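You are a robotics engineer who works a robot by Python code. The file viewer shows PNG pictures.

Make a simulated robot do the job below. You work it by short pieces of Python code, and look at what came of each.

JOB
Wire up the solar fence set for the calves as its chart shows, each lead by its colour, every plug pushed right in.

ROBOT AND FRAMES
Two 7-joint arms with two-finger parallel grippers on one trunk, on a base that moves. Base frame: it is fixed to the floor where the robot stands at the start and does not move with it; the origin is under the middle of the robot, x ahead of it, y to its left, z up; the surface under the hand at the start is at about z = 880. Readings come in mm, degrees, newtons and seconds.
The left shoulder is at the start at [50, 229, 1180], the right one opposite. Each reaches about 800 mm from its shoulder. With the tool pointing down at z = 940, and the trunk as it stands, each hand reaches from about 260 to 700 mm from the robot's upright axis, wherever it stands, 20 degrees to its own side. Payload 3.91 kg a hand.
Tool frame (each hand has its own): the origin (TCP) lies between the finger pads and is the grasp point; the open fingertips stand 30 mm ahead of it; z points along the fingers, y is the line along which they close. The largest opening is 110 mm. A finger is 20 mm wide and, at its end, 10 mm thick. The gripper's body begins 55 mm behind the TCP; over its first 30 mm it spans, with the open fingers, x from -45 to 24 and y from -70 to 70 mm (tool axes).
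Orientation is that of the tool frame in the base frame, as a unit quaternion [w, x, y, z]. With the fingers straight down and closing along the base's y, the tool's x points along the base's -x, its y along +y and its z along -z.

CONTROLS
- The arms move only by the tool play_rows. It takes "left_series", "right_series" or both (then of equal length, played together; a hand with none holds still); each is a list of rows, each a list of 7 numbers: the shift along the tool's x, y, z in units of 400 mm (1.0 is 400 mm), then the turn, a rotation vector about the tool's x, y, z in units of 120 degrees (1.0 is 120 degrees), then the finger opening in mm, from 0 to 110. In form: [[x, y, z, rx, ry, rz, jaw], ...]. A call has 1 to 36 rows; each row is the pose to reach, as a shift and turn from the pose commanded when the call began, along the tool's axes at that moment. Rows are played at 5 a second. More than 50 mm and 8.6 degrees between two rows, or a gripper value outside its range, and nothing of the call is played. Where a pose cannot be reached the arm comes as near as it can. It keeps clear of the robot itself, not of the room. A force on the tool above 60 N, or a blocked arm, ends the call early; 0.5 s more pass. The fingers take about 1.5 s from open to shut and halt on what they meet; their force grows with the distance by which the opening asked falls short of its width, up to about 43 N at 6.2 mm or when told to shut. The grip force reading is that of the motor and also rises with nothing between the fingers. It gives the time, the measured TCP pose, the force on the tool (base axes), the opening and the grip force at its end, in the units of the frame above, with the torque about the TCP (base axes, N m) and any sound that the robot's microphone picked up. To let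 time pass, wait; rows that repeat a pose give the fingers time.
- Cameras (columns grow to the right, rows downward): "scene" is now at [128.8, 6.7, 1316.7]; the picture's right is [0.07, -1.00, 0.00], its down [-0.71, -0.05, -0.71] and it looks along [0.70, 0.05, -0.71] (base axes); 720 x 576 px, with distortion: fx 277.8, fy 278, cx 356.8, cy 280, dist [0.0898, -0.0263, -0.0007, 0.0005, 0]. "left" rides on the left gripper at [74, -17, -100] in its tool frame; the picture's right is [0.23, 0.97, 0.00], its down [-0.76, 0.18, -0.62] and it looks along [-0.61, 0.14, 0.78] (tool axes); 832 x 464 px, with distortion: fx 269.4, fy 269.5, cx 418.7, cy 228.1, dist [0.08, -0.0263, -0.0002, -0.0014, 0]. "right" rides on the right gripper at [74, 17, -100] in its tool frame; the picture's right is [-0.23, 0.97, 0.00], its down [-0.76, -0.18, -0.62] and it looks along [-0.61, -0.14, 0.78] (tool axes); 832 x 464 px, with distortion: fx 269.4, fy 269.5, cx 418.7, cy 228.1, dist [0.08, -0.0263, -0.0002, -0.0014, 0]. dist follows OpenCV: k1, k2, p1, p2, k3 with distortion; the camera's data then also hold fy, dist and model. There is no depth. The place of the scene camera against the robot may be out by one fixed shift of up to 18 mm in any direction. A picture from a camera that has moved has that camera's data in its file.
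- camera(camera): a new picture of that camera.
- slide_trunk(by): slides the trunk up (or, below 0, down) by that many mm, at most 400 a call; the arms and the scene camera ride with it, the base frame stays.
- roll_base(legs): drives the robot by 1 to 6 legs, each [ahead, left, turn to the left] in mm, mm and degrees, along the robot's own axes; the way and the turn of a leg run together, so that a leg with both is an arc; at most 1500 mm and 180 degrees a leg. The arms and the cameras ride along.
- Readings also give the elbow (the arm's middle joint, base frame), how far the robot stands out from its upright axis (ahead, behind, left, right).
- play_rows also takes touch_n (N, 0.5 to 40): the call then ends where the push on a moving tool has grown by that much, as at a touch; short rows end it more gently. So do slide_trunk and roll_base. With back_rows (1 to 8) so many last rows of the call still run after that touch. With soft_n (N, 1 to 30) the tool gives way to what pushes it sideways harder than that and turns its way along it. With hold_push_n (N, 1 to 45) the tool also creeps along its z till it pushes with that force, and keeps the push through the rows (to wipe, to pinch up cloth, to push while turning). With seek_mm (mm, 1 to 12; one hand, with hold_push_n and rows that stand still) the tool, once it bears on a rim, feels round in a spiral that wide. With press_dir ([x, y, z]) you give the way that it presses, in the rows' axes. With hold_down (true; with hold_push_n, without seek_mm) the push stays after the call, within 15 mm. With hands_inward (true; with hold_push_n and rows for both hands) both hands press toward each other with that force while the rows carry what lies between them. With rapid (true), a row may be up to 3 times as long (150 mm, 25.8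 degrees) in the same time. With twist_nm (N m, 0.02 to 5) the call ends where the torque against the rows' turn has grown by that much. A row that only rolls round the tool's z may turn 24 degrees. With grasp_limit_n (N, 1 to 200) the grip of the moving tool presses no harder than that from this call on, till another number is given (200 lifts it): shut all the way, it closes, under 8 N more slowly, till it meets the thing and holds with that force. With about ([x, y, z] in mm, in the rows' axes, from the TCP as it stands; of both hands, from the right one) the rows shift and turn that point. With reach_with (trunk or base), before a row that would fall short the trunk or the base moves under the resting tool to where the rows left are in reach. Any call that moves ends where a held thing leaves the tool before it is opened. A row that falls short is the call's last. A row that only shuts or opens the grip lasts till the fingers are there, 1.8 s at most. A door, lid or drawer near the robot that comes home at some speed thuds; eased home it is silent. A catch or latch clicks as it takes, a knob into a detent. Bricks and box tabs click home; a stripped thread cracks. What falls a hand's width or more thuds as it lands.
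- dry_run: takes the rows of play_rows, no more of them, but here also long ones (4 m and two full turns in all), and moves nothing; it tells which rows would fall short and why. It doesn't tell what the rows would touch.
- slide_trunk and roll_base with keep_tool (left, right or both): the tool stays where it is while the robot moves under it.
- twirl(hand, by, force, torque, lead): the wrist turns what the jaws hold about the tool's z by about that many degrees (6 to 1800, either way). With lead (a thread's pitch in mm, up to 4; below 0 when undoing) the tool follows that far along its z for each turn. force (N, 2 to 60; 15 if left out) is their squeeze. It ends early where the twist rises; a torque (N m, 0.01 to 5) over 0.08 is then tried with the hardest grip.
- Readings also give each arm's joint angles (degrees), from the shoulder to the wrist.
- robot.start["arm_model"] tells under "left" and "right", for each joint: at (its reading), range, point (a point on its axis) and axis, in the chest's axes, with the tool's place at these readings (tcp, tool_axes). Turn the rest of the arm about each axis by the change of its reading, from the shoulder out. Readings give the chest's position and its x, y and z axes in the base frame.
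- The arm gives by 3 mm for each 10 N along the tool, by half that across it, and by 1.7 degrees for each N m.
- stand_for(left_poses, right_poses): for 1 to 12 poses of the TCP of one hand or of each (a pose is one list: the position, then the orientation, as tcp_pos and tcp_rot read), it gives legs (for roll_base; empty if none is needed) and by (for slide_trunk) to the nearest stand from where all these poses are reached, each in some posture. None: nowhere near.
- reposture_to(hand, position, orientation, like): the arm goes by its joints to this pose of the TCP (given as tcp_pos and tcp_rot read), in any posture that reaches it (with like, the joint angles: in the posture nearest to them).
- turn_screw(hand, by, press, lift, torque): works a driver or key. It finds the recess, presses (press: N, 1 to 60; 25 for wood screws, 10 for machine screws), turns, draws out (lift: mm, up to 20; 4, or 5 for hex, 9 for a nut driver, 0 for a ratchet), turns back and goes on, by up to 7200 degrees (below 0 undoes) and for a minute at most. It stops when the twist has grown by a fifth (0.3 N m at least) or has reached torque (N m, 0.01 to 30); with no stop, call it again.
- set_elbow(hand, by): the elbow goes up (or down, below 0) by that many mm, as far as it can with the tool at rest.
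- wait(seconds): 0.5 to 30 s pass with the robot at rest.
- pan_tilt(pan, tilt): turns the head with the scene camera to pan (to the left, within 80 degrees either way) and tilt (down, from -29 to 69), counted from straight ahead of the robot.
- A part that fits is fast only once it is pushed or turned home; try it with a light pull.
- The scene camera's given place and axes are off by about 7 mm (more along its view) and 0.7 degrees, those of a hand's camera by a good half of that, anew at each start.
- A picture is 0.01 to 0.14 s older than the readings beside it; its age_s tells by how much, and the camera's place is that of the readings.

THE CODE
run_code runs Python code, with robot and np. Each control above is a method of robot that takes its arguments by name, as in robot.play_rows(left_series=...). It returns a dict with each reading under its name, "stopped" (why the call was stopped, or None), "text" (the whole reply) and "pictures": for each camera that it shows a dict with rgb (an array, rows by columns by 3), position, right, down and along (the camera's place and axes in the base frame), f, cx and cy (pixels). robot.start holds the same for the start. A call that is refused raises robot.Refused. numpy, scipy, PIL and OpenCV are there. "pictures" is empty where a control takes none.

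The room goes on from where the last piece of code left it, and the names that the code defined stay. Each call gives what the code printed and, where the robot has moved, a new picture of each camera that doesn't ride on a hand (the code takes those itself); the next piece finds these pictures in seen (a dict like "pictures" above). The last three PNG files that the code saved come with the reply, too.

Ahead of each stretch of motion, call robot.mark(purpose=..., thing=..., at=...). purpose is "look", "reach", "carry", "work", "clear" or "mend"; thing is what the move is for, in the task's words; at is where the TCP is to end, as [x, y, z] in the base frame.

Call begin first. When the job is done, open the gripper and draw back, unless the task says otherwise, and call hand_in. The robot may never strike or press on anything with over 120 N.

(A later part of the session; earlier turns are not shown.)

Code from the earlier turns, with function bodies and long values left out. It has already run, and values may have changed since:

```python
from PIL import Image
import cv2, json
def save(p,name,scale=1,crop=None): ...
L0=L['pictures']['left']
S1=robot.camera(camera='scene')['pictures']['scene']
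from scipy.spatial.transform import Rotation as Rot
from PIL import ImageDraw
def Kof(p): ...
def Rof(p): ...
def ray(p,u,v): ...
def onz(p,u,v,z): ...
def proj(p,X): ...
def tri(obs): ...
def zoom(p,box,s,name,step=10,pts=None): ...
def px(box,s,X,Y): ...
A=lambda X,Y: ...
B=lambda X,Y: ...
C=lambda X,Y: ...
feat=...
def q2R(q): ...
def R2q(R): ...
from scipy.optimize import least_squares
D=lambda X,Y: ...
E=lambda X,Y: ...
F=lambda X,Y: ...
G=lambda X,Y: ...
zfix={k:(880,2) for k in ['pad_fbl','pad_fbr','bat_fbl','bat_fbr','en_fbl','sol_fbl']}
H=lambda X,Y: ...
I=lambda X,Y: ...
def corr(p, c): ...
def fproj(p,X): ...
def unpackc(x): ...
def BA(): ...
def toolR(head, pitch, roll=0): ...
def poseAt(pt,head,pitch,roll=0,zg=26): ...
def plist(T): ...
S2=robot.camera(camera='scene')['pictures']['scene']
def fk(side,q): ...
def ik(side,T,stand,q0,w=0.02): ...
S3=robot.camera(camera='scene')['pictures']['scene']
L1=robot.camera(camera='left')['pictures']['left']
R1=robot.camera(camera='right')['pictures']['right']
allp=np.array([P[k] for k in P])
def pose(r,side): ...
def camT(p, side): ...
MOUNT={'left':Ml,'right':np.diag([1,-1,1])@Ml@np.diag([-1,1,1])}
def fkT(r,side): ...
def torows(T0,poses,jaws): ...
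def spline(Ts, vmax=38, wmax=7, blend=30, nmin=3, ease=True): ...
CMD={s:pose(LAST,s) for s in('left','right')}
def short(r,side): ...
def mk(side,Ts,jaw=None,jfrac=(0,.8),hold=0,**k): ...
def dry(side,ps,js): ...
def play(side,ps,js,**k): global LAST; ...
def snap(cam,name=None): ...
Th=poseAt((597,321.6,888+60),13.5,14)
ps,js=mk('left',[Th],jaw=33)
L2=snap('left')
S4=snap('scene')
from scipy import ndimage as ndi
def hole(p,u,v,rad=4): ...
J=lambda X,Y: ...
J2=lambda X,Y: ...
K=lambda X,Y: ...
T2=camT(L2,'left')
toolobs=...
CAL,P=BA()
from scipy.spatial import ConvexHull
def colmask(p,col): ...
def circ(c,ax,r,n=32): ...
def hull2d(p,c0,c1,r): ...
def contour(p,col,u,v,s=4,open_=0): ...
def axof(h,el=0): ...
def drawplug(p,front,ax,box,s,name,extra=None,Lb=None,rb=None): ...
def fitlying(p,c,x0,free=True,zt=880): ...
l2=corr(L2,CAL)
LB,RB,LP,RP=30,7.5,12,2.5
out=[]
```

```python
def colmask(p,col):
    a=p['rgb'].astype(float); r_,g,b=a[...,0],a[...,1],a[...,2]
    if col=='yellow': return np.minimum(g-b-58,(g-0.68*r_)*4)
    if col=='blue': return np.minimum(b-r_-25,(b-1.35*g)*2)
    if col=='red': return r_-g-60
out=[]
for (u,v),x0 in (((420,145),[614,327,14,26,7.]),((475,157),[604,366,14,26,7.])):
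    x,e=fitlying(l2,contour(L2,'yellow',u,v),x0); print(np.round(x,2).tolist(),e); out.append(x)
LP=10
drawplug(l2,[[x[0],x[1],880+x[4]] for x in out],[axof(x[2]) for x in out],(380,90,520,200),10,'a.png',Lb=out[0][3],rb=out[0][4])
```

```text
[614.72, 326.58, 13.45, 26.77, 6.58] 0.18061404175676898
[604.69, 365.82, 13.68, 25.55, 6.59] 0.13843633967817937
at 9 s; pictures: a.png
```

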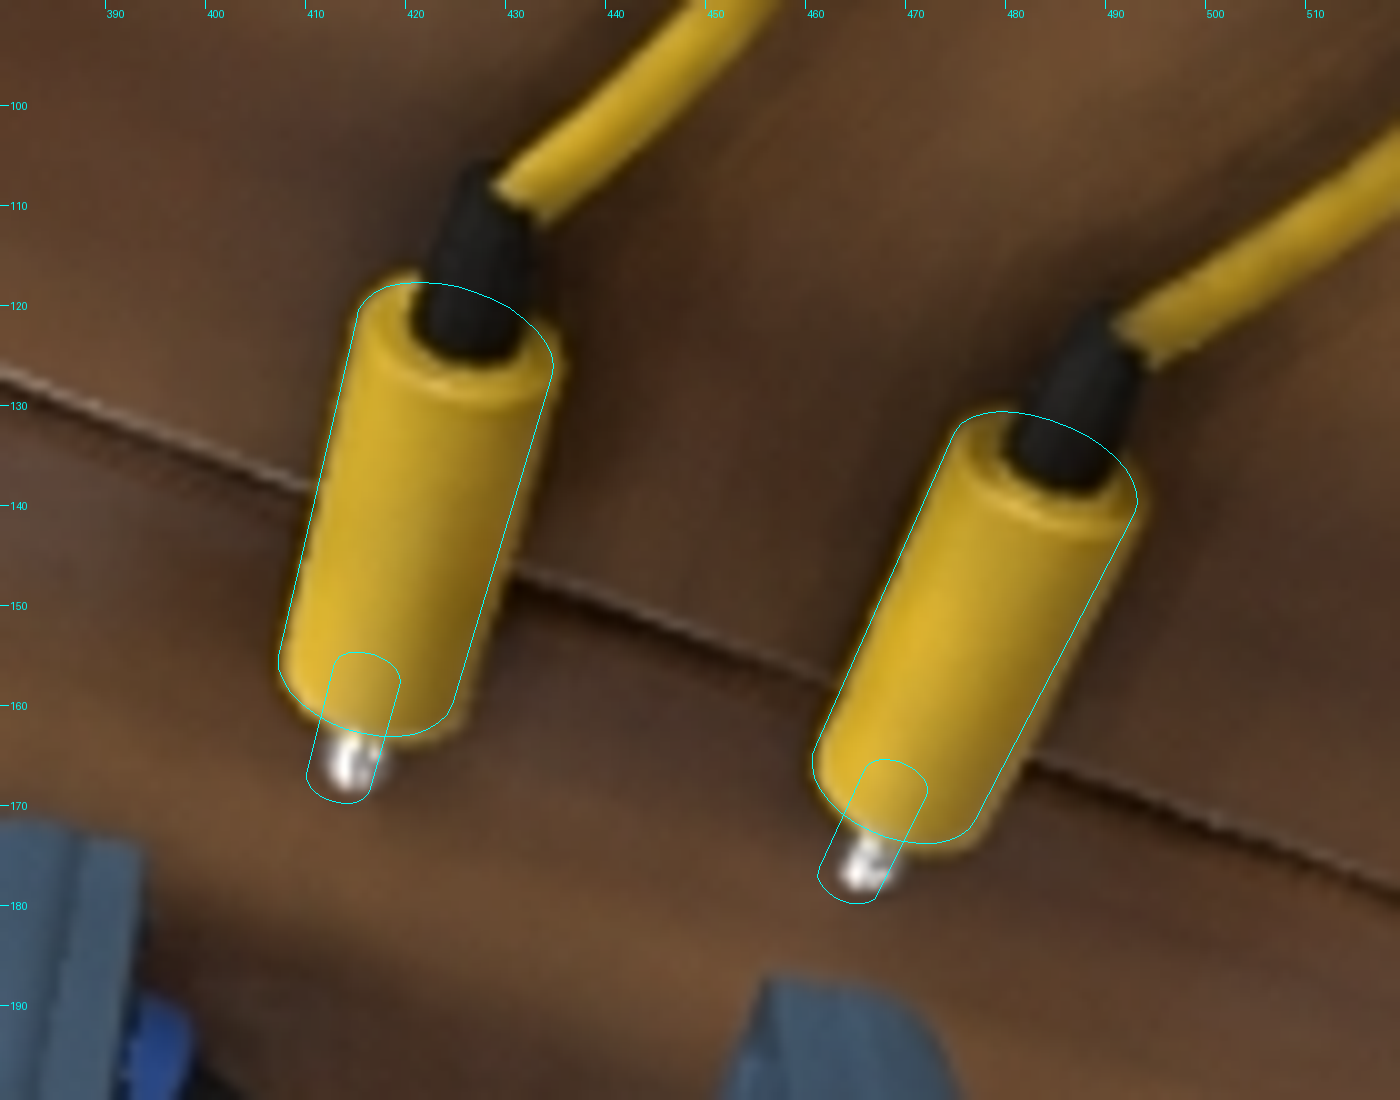

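```python
LB,RB,LP,RP=26,7,10,2.3
CMD['left']=camT(L2,'left')
g=np.array([614.7,327.0,887])-axof(13.6)*15
Tg=poseAt(g,13.6,14,zg=26.3)
robot.mark(purpose='reach',thing='yellow lead, first plug',at=[float(a) for a in Tg[0]])
ps,js=mk('left',[(Tg[0]+[0,0,6],Tg[1])],vmax=25); r=play('left',ps,js)
ps=[(Tg[0]+[0,0,6-1.5*i],Tg[1]) for i in range(1,7)]
r=play('left',ps,[33]*len(ps),touch_n=2.5)
L3=snap('left'); T3=camT(L3,'left'); print(T3[0]-Tg[0], 'lowest corner',(T3[0]+T3[1]@[10,0,30])[2])
drawplug(corr(L3,CAL),[614.7,327,887],axof(13.6),(340,120,520,280),8,'a.png')
```

```text
t 10.4 stopped: None | pos [592.9, 320.9, 919.3] F [-0.1, -0.3, -0.3] T [0.01, 0.01, -0.01] gap 32.5 grip 0.1 q [87.4, 45.9, -100.0, 85.2, 77.5, -69.3, 53.2] elbow [300.1, 464.2, 1163.9] chest [45.4, 14.9, 1179.8]
    left joints allow a turn about the tool's z of: [220.0, -120.0]
    stops so far: 1
    err to aim [-1.  -1.1  0.8] [ 0.3  0.  -0.1]
t 11.8 stopped: None | pos [592.2, 321.4, 911.8] F [-0.2, 0.7, 1.3] T [-0.04, 0.03, 0.01] gap 32.5 grip 0.1 q [86.5, 45.8, -100.0, 84.7, 77.0, -68.6, 53.2] elbow [299.8, 466.1, 1164.5] chest [45.2, 14.9, 1180.0]
    left joints allow a turn about the tool's z of: [220.0, -120.0]
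    stops so far: 1
    err to aim [-1.7 -0.6  2.3] [ 0.3  0.  -0. ]
[ 0.1 -1.6 -1.1] lowest corner 879.9239035300382
at 12 s; pictures: scene, a.png
```

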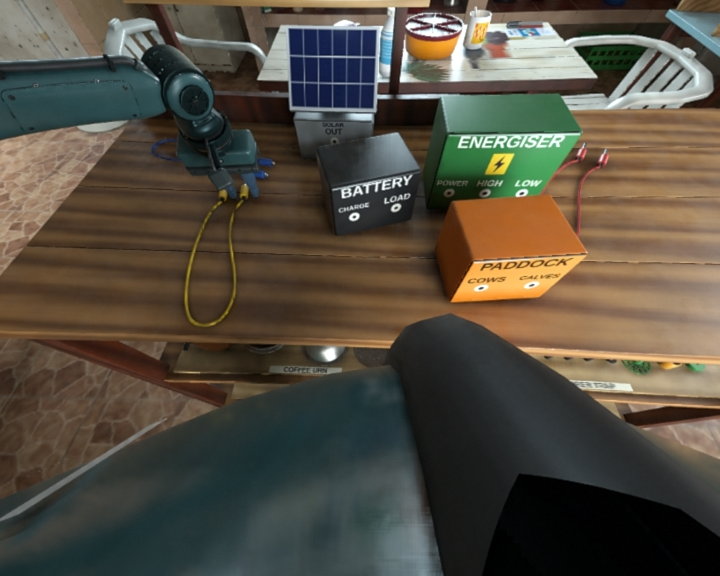

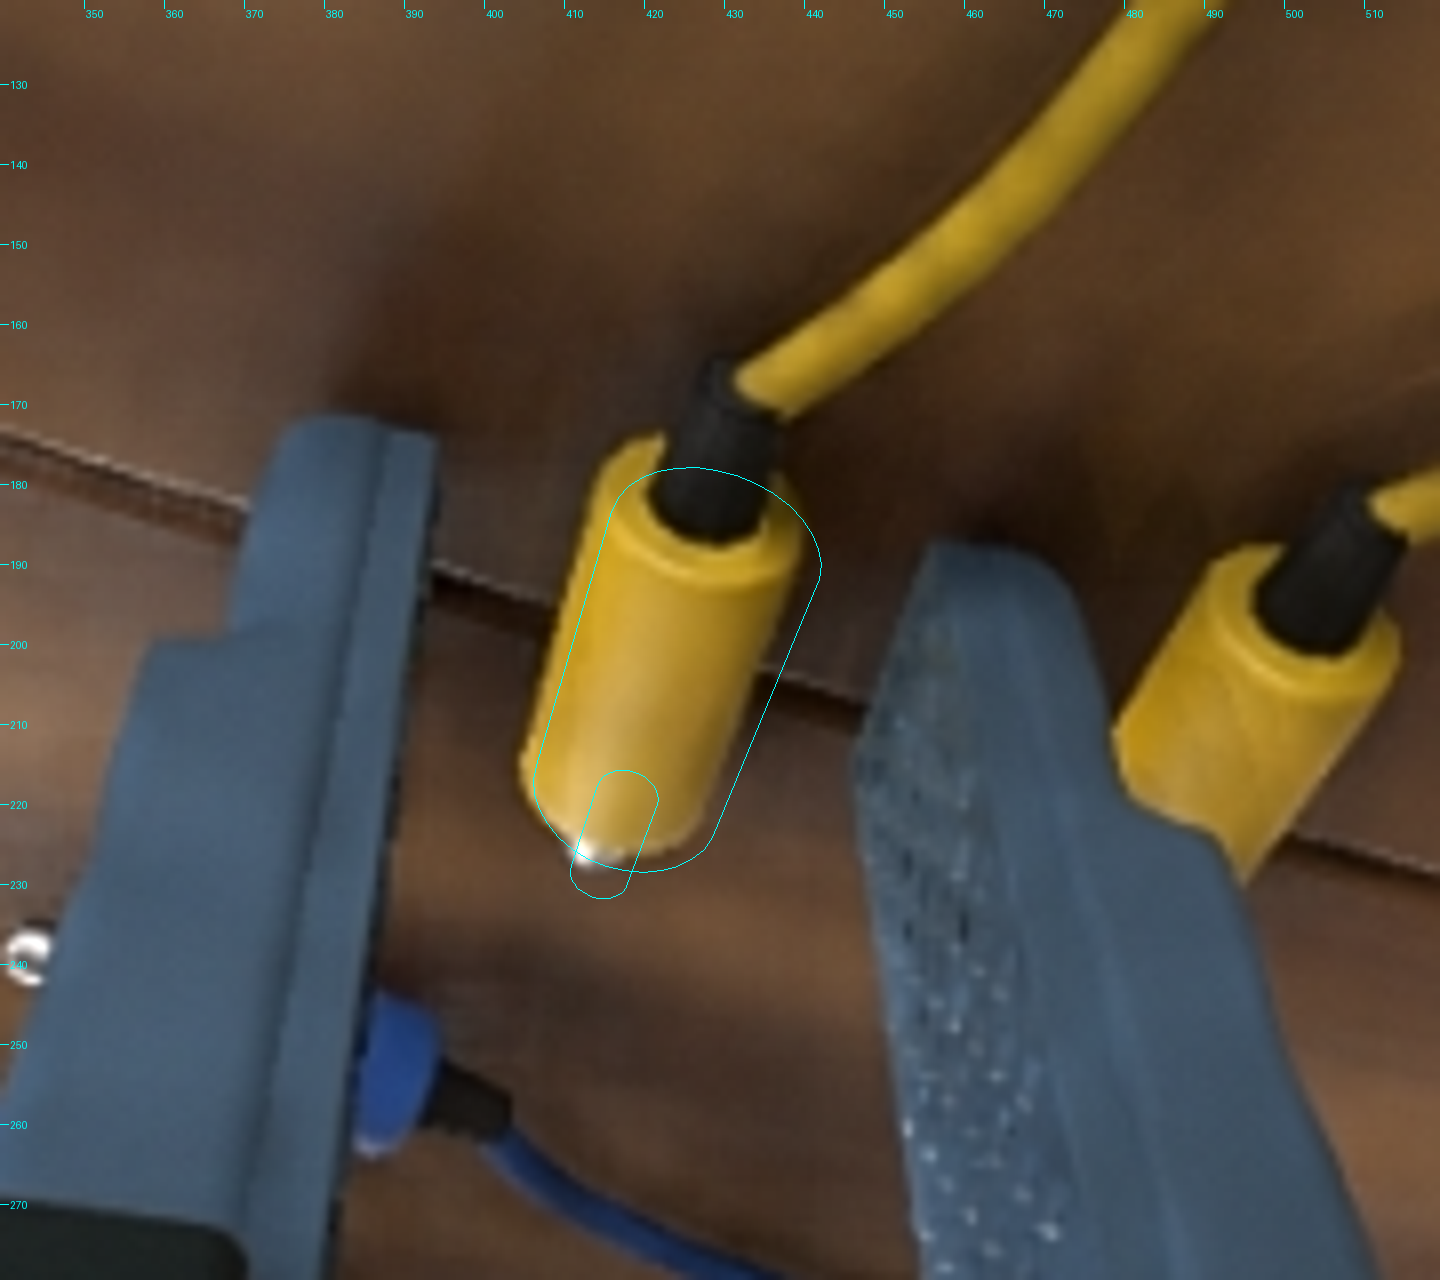

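```python
def camAt(p,side,T=None):
    # calibrated camera for tool pose T (default: identity -> tool frame)
    T=T or (np.zeros(3),np.eye(3)); s=-1 if side=='left' else 1
    q=dict(p); q['position']=T[0]+T[1]@np.array([74,17*s,-100.]); q['right'],q['down'],q['along']=(T[1]@MOUNT[side]).T
    return corr(q,CAL)
x,e=fitlying(corr(L3,CAL),contour(L3,'yellow',420,205),[613,326,13.6,26,7],free=True); print(np.round(x,2).tolist(),e)
x,e=fitlying(corr(L3,CAL),contour(L3,'yellow',420,205),[613,326,13.6,26,7],free=False); print(np.round(x,2).tolist(),e)
gp=T3[0]+T3[1]@[0,0,26.3]; d=np.array([x[0],x[1],887])-gp
print('front ahead of finger centre',d@axof(13.6),'left',d@axof(103.6))
sh=axof(13.6)*(d@axof(13.6)-15.5)+axof(103.6)*(d@axof(103.6))*0.7+[0,0,2.4]
print(sh)
robot.mark(purpose='reach',thing='yellow lead, first plug',at=[float(a) for a in Tg[0]])
Tn=(CMD['left'][0]+sh,CMD['left'][1])
r=play('left',[Tn,Tn,Tn],[28,20,0])
L4=snap('left')
zoom(L4,(340,120,520,280),8,'a.png')
```

```text
[613.86, 325.01, 13.78, 26.56, 6.46] 0.1772976754257627
[612.65, 325.11, 13.71] 0.9001259459168836
front ahead of finger centre 12.707280310703842 left 0.0893844876194917
[-2.7 -0.6  2.4]
t 12.8 stopped: None | pos [589.9, 319.4, 912.4] F [-0.6, -0.6, -0.1] T [-0.01, -0.02, -0.01] gap 12.4 grip 42.9 q [86.6, 46.0, -99.9, 85.3, 77.3, -69.0, 53.3] elbow [300.0, 467.8, 1163.5] chest [45.4, 15.0, 1180.0]
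    left_mean force: [-0.12, -0.33, 0.08]
    right_mean force: [-0.01, -0.03, -0.18]
    left joints allow a turn about the tool's z of: [220.0, -120.0]
    stops so far: 1
    err to aim [-1.3 -2.   0.5] [ 0.1  0.4 -0. ]
at 13 s; pictures: scene, a.png
```

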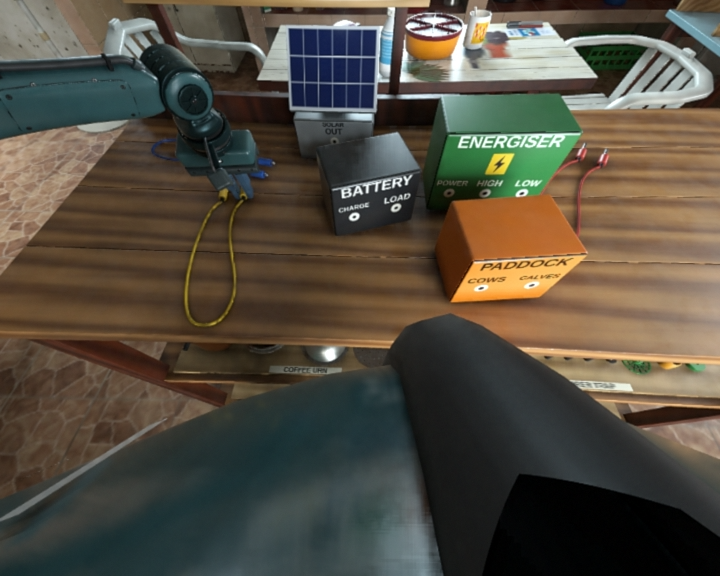

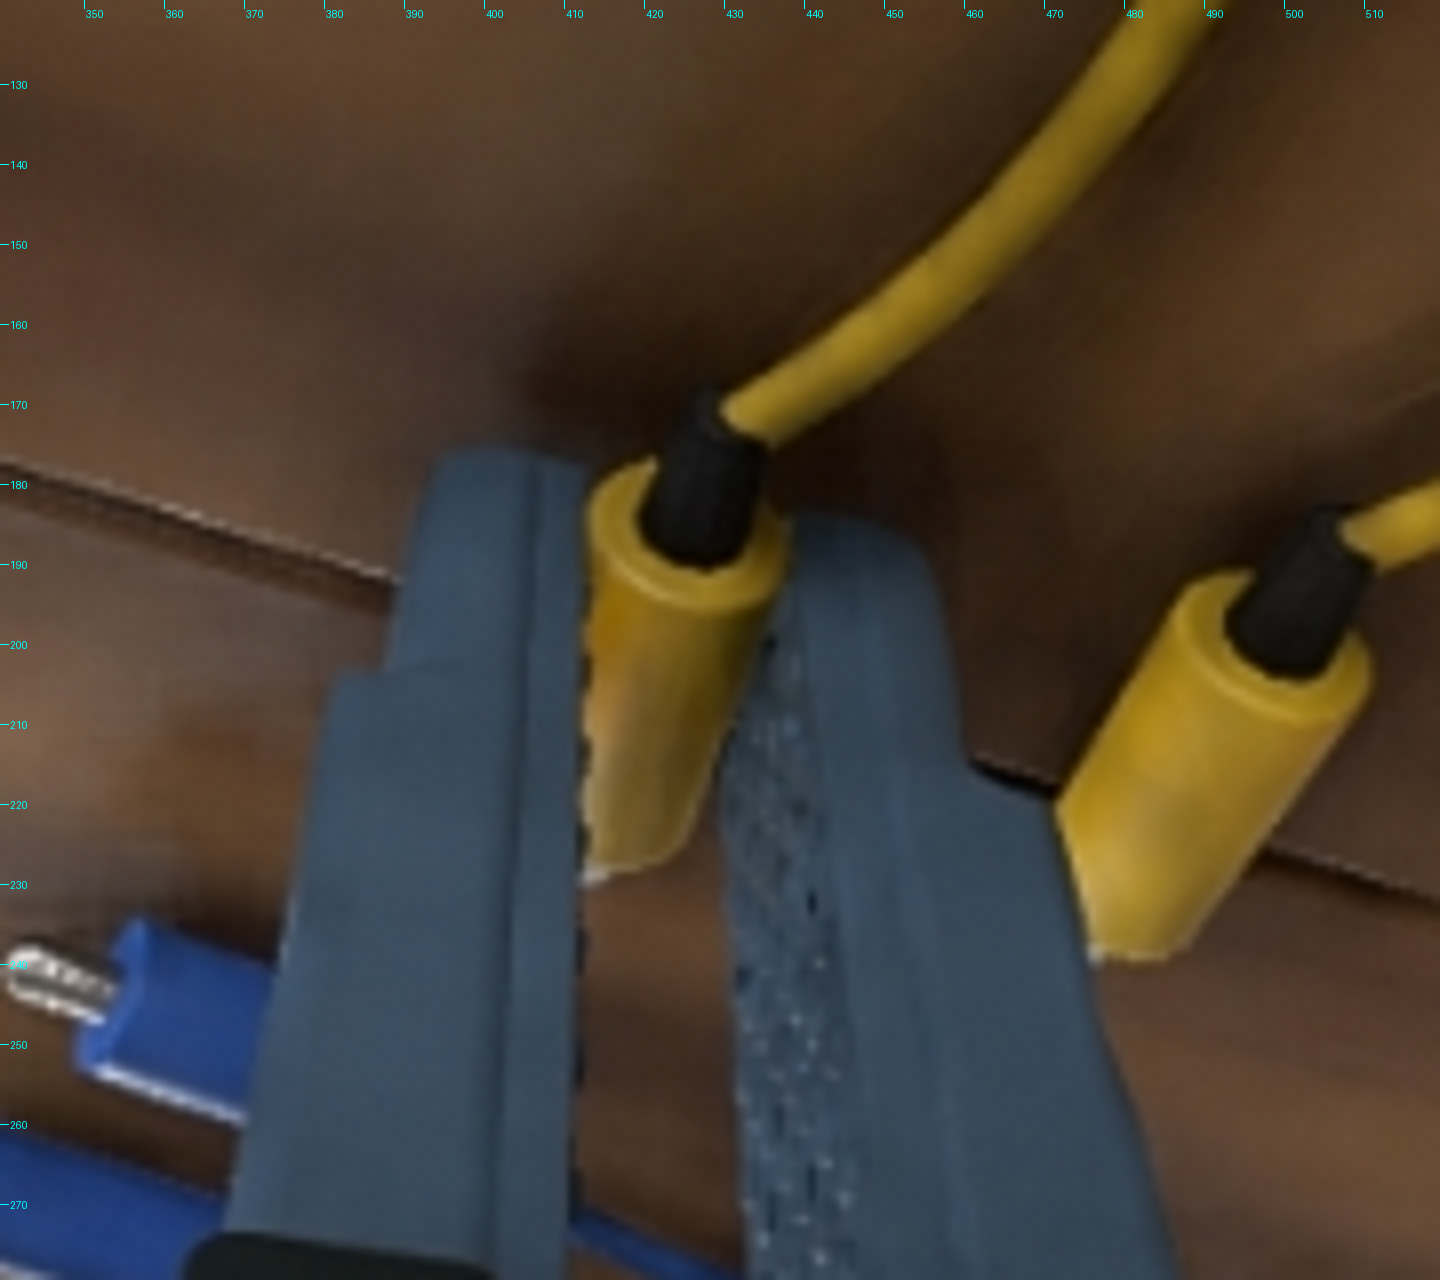

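```python
RB=6.5
def boxpts(lo,hi,step=4):
    g=[np.linspace(a,b,max(2,int((b-a)/step)+1)) for a,b in zip(lo,hi)]
    X=np.stack(np.meshgrid(*g,indexing='ij'),-1).reshape(-1,3); m=((X==lo)|(X==hi)).sum(1)>=1
    return X[m]
def boxedges(lo,hi):
    c=np.array([[x,y,z] for x in(lo[0],hi[0]) for y in (lo[1],hi[1]) for z in (lo[2],hi[2])],float)
    return [(c[i],c[j]) for i in range(8) for j in range(i) if bin(i^j).count('1')==1]
CAMBOX=([-15,-19,-27],[15,19,2])
def handparts(side,gap):
    s=-1 if side=='left' else 1; cm=np.array([74,17*s,-100.]); h=gap/2
    return {'f1':(([-10,h,12],[10,h+10,30]),None),'f2':(([-10,-h-10,12],[10,-h,30]),None),'f1u':(([-11,h,-55],[11,h+15,12]),None),'f2u':(([-11,-h-15,-55],[11,-h,12]),None),
      'body':(([-45,-70,-85],[24,70,-55]),None),'upper':(([-45,-70,-105],[24,70,-85]),None),'wrist':(([-45,-45,-230],[45,45,-105]),None),'cam':(CAMBOX,(cm,MOUNT[side]))}
def handpts(side,gap):
    o={}
    for k,(b,tf) in handparts(side,gap).items():
        X=boxpts(np.array(b[0],float),np.array(b[1],float)); o[k]=X if tf is None else tf[0]+X@tf[1].T
    return o
def drawhand(p,side,T,gap,box,s,name):
    im=Image.fromarray(p['rgb']).crop(box); im=im.resize((im.width*s,im.height*s),Image.BICUBIC); d=ImageDraw.Draw(im)
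    for k,(b,tf) in handparts(side,gap).items():
        if k=='wrist': continue
        for a,c in boxedges(*b):
            X=np.linspace(a,c,6); X=X if tf is None else tf[0]+X@tf[1].T
            q=(fproj(p,T[0]+X@T[1].T)-box[:2]+.5)*s; d.line([tuple(x) for x in q],fill='yellow' if k=='cam' else 'cyan')
    im.save(name)
drawhand(corr(S1,CAL),'left',camT(L0,'left'),110,(0,130,320,400),4,'a.png')
drawhand(corr(S4,CAL),'left',camT(L2,'left'),32.5,(130,60,280,190),8,'b.png')
R2=snap('right'); zoom(R2,(532,164,832,464),3,'c.png',20)
```

```text
at 13 s; pictures: a.png, b.png, c.png
```

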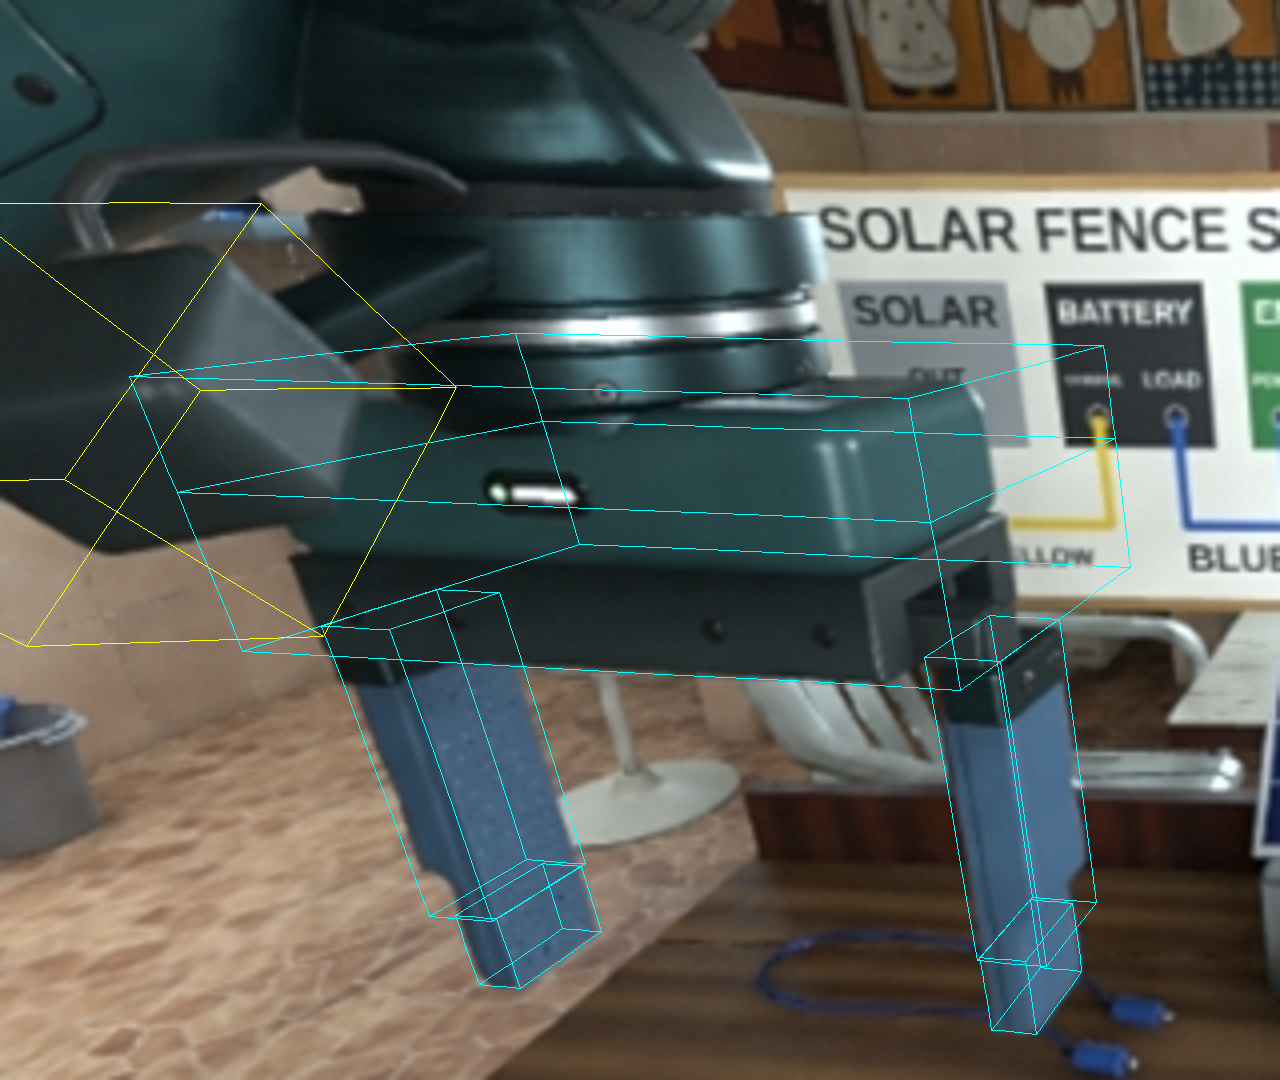

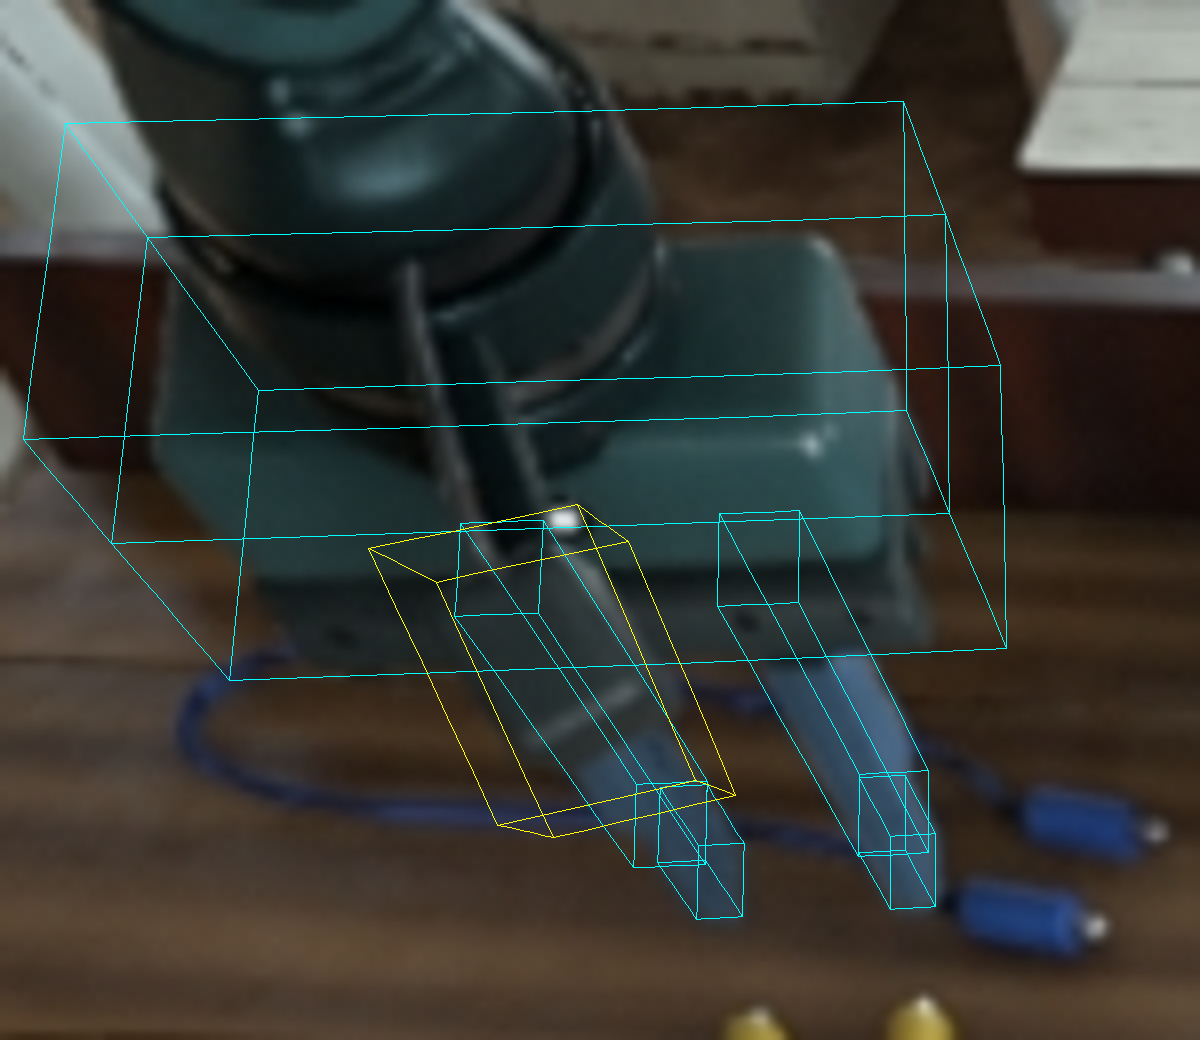

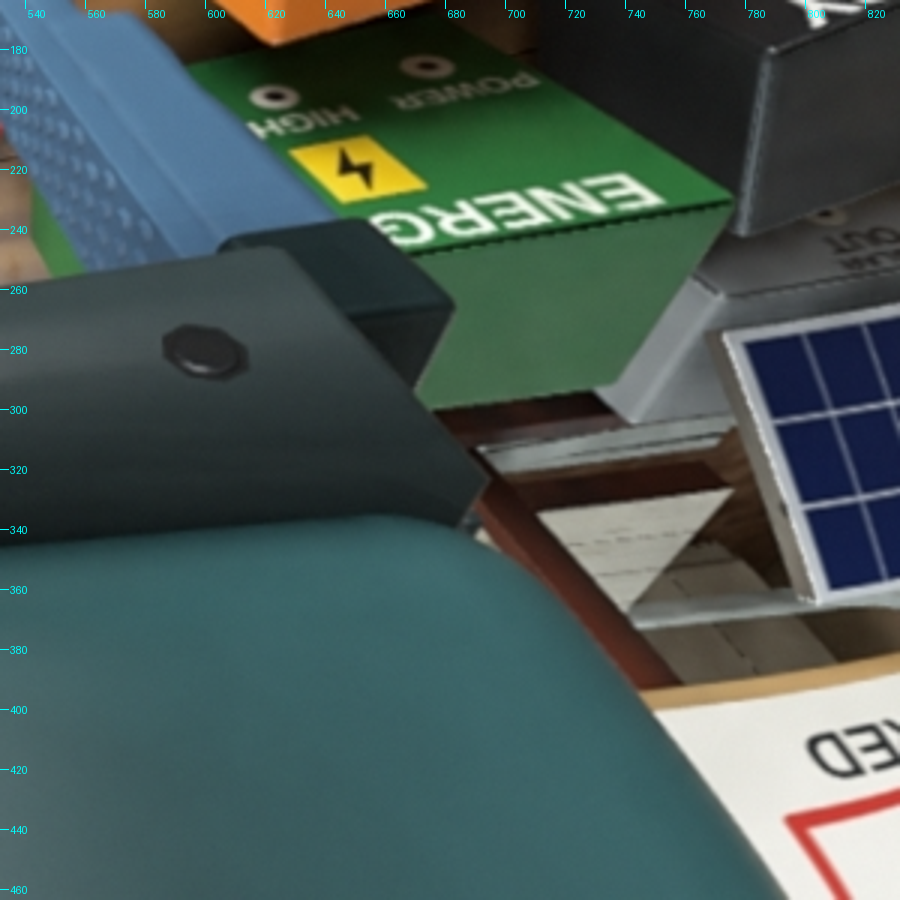

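```python
CAMBOX=([-13,-14,-24],[13,14,2])
_hp=handparts
def handparts(side,gap):
    d=_hp(side,gap); d['body']=(([-45,-62,-85],[24,62,-55]),None); d['upper']=(([-45,-62,-105],[24,62,-85]),None); return d
def mkbox(fl,fr,depth,top):
    fl=np.array(fl[:2]);fr=np.array(fr[:2]); y=(fl-fr); w=np.linalg.norm(y); y/=w; x=np.array([y[1],-y[0]])
    R=np.array([[x[0],y[0],0],[x[1],y[1],0],[0,0,1]]); c=np.r_[(fl+fr)/2+x*depth/2,(880+top)/2]
    return c,R,np.array([depth/2,w/2+1,(top-880)/2])
BOX={'paddock':mkbox((399.5,-78),(426,-212.3),108,988.5),'energiser':mkbox((601,-44),(616,-229),108,1028.5),'battery':mkbox((513.5,120.5),(571.5,-13),107,988),'solar':mkbox((730,237),(742,78),100,966)}
Rp=Rot.from_euler('z',4.5,degrees=True).as_matrix()@Rot.from_euler('y',-45,degrees=True).as_matrix()
BOX['panel']=(np.array([790,163,1020.]),Rp,np.array([68,86,5.]))
BOX['table']=(np.array([650,0,830.]),np.eye(3),np.array([350,900,50.]))
BOX['chart']=(np.array([890,290,1230.]),Rot.from_euler('z',5.8,degrees=True).as_matrix(),np.array([15,320,160.]))
def sdf(b,X):
    q=abs((X-b[0])@b[1])-b[2]; return np.linalg.norm(np.maximum(q,0),axis=1)+np.minimum(q.max(1),0)
_hc={}
def clear(side,Ts,gap,n=5):
    key=(side,round(gap))
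    if key not in _hc: _hc[key]=handpts(side,gap)
    res={}
    for i,T in enumerate(Ts):
        for k,X in _hc[key].items():
            W=T[0]+X@T[1].T
            for bn,b in BOX.items():
                d=sdf(b,W).min()
                if d<res.get((k,bn),(1e9,))[0]: res[(k,bn)]=(round(float(d),1),i)
    print(sorted([(v,k) for k,v in res.items()])[:n])
for k,b in BOX.items(): print(k,np.degrees(np.arctan2(b[1][1,0],b[1][0,0])))
SOCK={'OUT':(P['OUT'],4.5),'CHARGE':(np.r_[P['CHARGE'][:2],923],23.5),'LOAD':(P['LOAD'],23.5),'POWER':(P['POWER'],4.4),'LOW':(P['LOW'],4.4),'CALVES':(P['CALVES'],11.2)}
def atsock(name,back,pitch,roll=0,g=15.3,zg=26.3,up=0,left=0):
    s,h=SOCK[name]; return poseAt(s-axof(h)*(g+back)+[0,0,up]+axof(h+90)*left,h,pitch,roll,zg)
for roll in (0,-10,-20):
    print(roll); clear('left',[atsock('OUT',b,14,roll) for b in (22,0)],13)
Tpre=atsock('OUT',20,14,-12)
ps,js=mk('left',[(CMD['left'][0]+[5,-5,55],CMD['left'][1]),atsock('OUT',26,14,-12,up=40,left=30),Tpre],jaw=0,vmax=28,blend=25)
clear('left',ps,13,8); dry('left',ps,js)
```

```text
Traceback (most recent call last):
  File "code20", line 10, in <module>
    BOX={'paddock':mkbox((399.5,-78),(426,-212.3),108,988.5),'energiser':mkbox((601,-44),(616,-229),108,1028.5),'battery':mkbox((513.5,120.5),(571.5,-13),107,988),'solar':mkbox((730,237),(742,78),100,966)}
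                                                                         ~~~~~^^^^^^^^^^^^^^^^^^^^^^^^^^^^^^^^^
  File "code20", line 7, in mkbox
    fl=np.array(fl[:2]);fr=np.array(fr[:2]); y=(fl-fr); w=np.linalg.norm(y); y/=w; x=np.array([y[1],-y[0]])
                                                                             ^^^^
numpy._core._exceptions._UFuncOutputCastingError: Cannot cast ufunc 'divide' output from dtype('float64') to dtype('int64') with casting rule 'same_kind'
at 13 s; pictures: none, as the robot has not moved
```

```python
def mkbox(fl,fr,depth,top):
    fl=np.array(fl[:2],float);fr=np.array(fr[:2],float); y=(fl-fr); w=np.linalg.norm(y); y/=w; x=np.array([y[1],-y[0]])
    R=np.array([[x[0],y[0],0],[x[1],y[1],0],[0,0,1]]); c=np.r_[(fl+fr)/2+x*depth/2,(880+top)/2]
    return c,R,np.array([depth/2,w/2+1,(top-880)/2])
BOX={'paddock':mkbox((399.5,-78),(426,-212.3),108,988.5),'energiser':mkbox((601,-44),(616,-229),108,1028.5),'battery':mkbox((513.5,120.5),(571.5,-13),107,988),'solar':mkbox((730,237),(742,78),100,966)}
Rp=Rot.from_euler('z',4.5,degrees=True).as_matrix()@Rot.from_euler('y',-45,degrees=True).as_matrix()
BOX['panel']=(np.array([790,163,1020.]),Rp,np.array([68,86,5.]))
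BOX['table']=(np.array([650,0,830.]),np.eye(3),np.array([350,900,50.]))
BOX['chart']=(np.array([890,290,1230.]),Rot.from_euler('z',5.8,degrees=True).as_matrix(),np.array([15,320,160.]))
def sdf(b,X):
    q=abs((X-b[0])@b[1])-b[2]; return np.linalg.norm(np.maximum(q,0),axis=1)+np.minimum(q.max(1),0)
_hc={}
def clear(side,Ts,gap,n=5):
    key=(side,round(gap))
    if key not in _hc: _hc[key]=handpts(side,gap)
    res={}
    for i,T in enumerate(Ts):
        for k,X in _hc[key].items():
            W=T[0]+X@T[1].T
            for bn,b in BOX.items():
                d=sdf(b,W).min()
                if d<res.get((k,bn),(1e9,))[0]: res[(k,bn)]=(round(float(d),1),i)
    print('; '.join('%s-%s %.1f@%d'%(k+v) for v,k in sorted([(v,k) for k,v in res.items()])[:n]))
for k,b in BOX.items(): print(k,np.degrees(np.arctan2(b[1][1,0],b[1][0,0])))
SOCK={'OUT':(P['OUT'],4.5),'CHARGE':(np.r_[P['CHARGE'][:2],923],23.5),'LOAD':(P['LOAD'],23.5),'POWER':(P['POWER'],4.4),'LOW':(P['LOW'],4.4),'CALVES':(P['CALVES'],11.2)}
def atsock(name,back,pitch,roll=0,g=15.3,zg=26.3,up=0,left=0):
    s,h=SOCK[name]; return poseAt(s-axof(h)*(g+back)+[0,0,up]+axof(h+90)*left,h,pitch,roll,zg)
for roll in (0,-10,-20):
    print(roll); clear('left',[atsock('OUT',b,14,roll) for b in (22,0)],13,8)
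Tpre=atsock('OUT',20,14,-12)
ps,js=mk('left',[(CMD['left'][0]+[5,-5,55],CMD['left'][1]),atsock('OUT',26,14,-12,up=40,left=30),Tpre],jaw=0,vmax=28,blend=25)
clear('left',ps,13,12); dry('left',ps,js)
```

```text
paddock 11.162178642347275
energiser 4.635463426902643
battery 23.482870352549845
solar 4.316027519865625
panel 4.5
table 0.0
chart 5.8
0
f2-solar 4.9@1; f1-solar 5.0@1; f2u-solar 8.2@1; f1u-solar 8.3@1; body-battery 17.6@0; f1u-panel 19.4@1; f2u-panel 19.4@1; body-panel 22.0@1
-10
f2-solar 4.9@1; f1-solar 5.0@1; f1u-solar 8.3@1; f2u-solar 8.3@1; body-panel 13.5@1; f2u-panel 18.7@1; f1u-panel 19.9@1; cam-battery 26.1@1
-20
body-panel 4.1@1; f2-solar 4.9@1; f1-solar 5.0@1; f2u-solar 8.3@1; f1u-solar 8.4@1; f2u-panel 18.3@1; body-solar 19.2@1; f1u-panel 20.7@1
f1-table 9.4@0; f2-table 9.4@0; f2-solar 24.9@11; f1-solar 25.0@11; body-panel 25.7@11; cam-battery 26.2@11; f1u-table 26.6@0; f2u-table 26.6@0; f1u-solar 28.3@11; f2u-solar 28.3@11; body-battery 29.9@11; body-solar 33.7@11
12 rows; every row is in reach
at 13 s; pictures: scene
```

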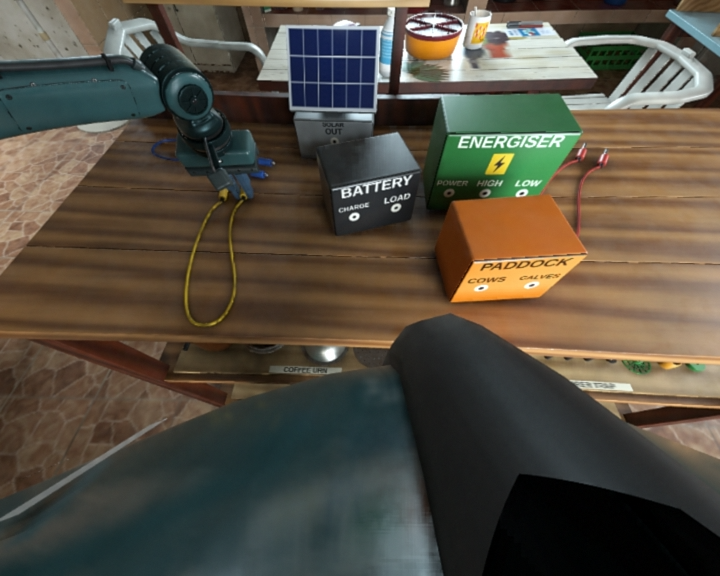

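```python
Tpre=atsock('OUT',22,14,0,left=-4)
ps,js=mk('left',[(CMD['left'][0]+[5,-5,55],CMD['left'][1]),atsock('OUT',27,14,0,up=35,left=30),Tpre],jaw=0,vmax=28,blend=25)
clear('left',ps,13,8)
robot.mark(purpose='carry',thing='yellow lead, first plug to SOLAR OUT',at=[float(a) for a in Tpre[0]])
r=play('left',ps,js)
L5=snap('left'); S5=snap('scene'); T5=camT(L5,'left'); print(T5[0]-Tpre[0])
def ring(name,r_):
    s,h=SOCK[name]; return circ(s,axof(h),r_)
def held(T,pitch,g=15.3,zg=26.3):
    a=np.array([-np.cos(np.radians(pitch)),0,np.sin(np.radians(pitch))]); return T[0]+T[1]@(np.array([0,0,zg])+a*g),T[1]@a
f,a=held(T5,14)
drawplug(corr(L5,CAL),f,a,(350,150,490,290),9,'a.png',extra=[ring('OUT',3.5),ring('OUT',10)])
zoom(L5,(0,0,832,464),2,'b.png',40)
```

```text
f1-table 9.4@0; f2-table 9.4@0; body-battery 16.5@11; cam-battery 26.3@11; f1u-table 26.7@0; f2u-table 26.7@0; f1-solar 26.9@11; f2-solar 26.9@11
t 15.7 stopped: None | pos [692.0, 150.6, 949.9] F [-0.6, 0.5, -0.2] T [-0.04, -0.01, 0.0] gap 12.4 grip 43.1 q [86.9, 10.4, -94.8, 47.8, 82.3, -73.2, 40.6] elbow [387.9, 300.7, 1165.3] chest [44.0, 16.0, 1182.9]
    left joints allow a turn about the tool's z of: [210.0, -130.0]
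    stops so far: 1
    err to aim [-0.5 -0.3  1.7] [ 0.  -0.1 -0.1]
[ 0.  -1.1  1.1]
at 16 s; pictures: scene, a.png, b.png
```

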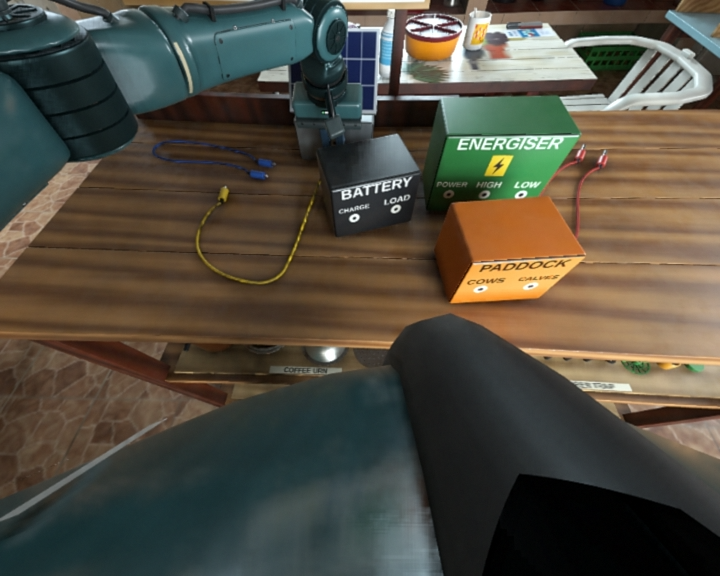

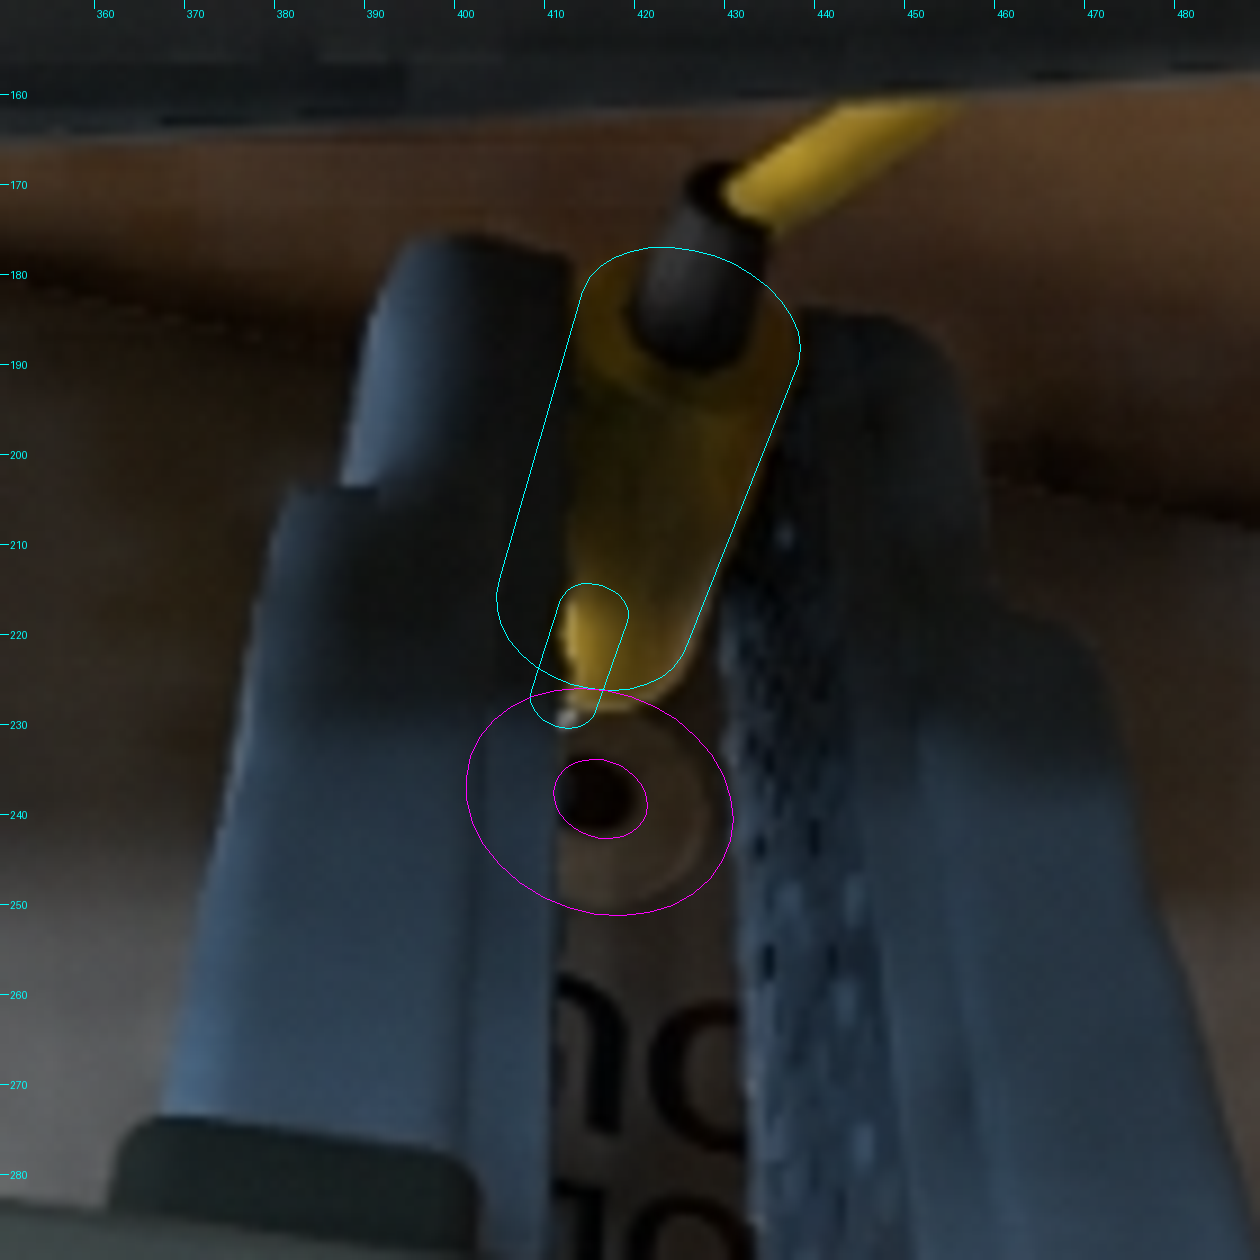

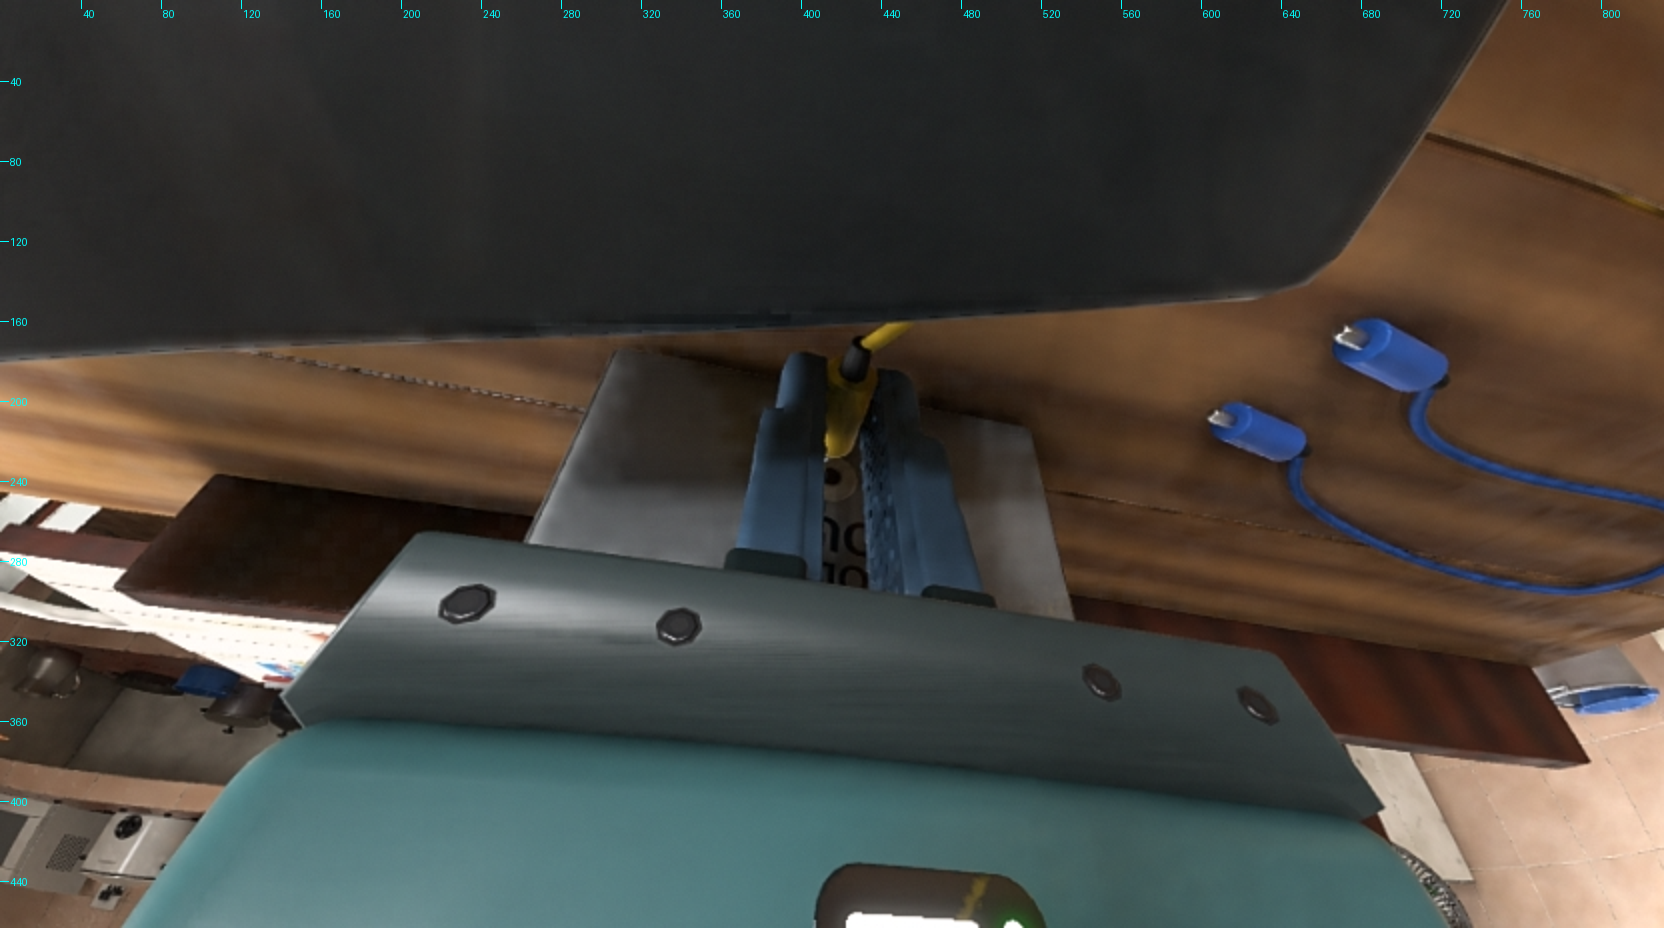

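```python
def onplane(p,u,v,pt,n):
    o,d=ray(p,u,v); return o+d*((pt-o)@n)/(d@n)
l5=corr(L5,CAL)
zoom(L5,(290,160,540,250),6,'b.png',10)
a_=onz(l5,*px((0,0),2,650,352),880); b_=onz(l5,*px((0,0),2,1020,426),880); print(a_,b_,np.degrees(np.arctan2(*(b_-a_)[[1,0]]))-90)
hu=px((350,150),9,596,794); print(hu)
print('on plane',onplane(l5,*hu,SOCK['OUT'][0],axof(4.5)),'on z',onz(l5,*hu,922.7),'tri',tri([(l5,)+hu,(corr(L2,CAL),)+feat['OUT'][3][1:]]))
f,a=held(T5,14,16.7); print('plug front',f,a*100,'tip',f+a*10)
f4,a4=held((np.zeros(3),np.eye(3)),14,16.7)
drawplug(camAt(L4,'left'),f4,a4,(380,155,470,245),12,'a.png')
```

```text
[743.4  89.6 880. ] [732.8 232.8 880. ] 4.216702717565752
(415.72222222222223, 237.72222222222223)
on plane [735.7 158.  922.3] on z [735.2 157.8 922.7] tri (array([736.2, 158.1, 922.3]), [0.3, 0.3])
plug front [715.5 151.6 923.8] [99.7  7.6  0.1] tip [725.5 152.3 923.8]
at 16 s; pictures: b.png, a.png
```

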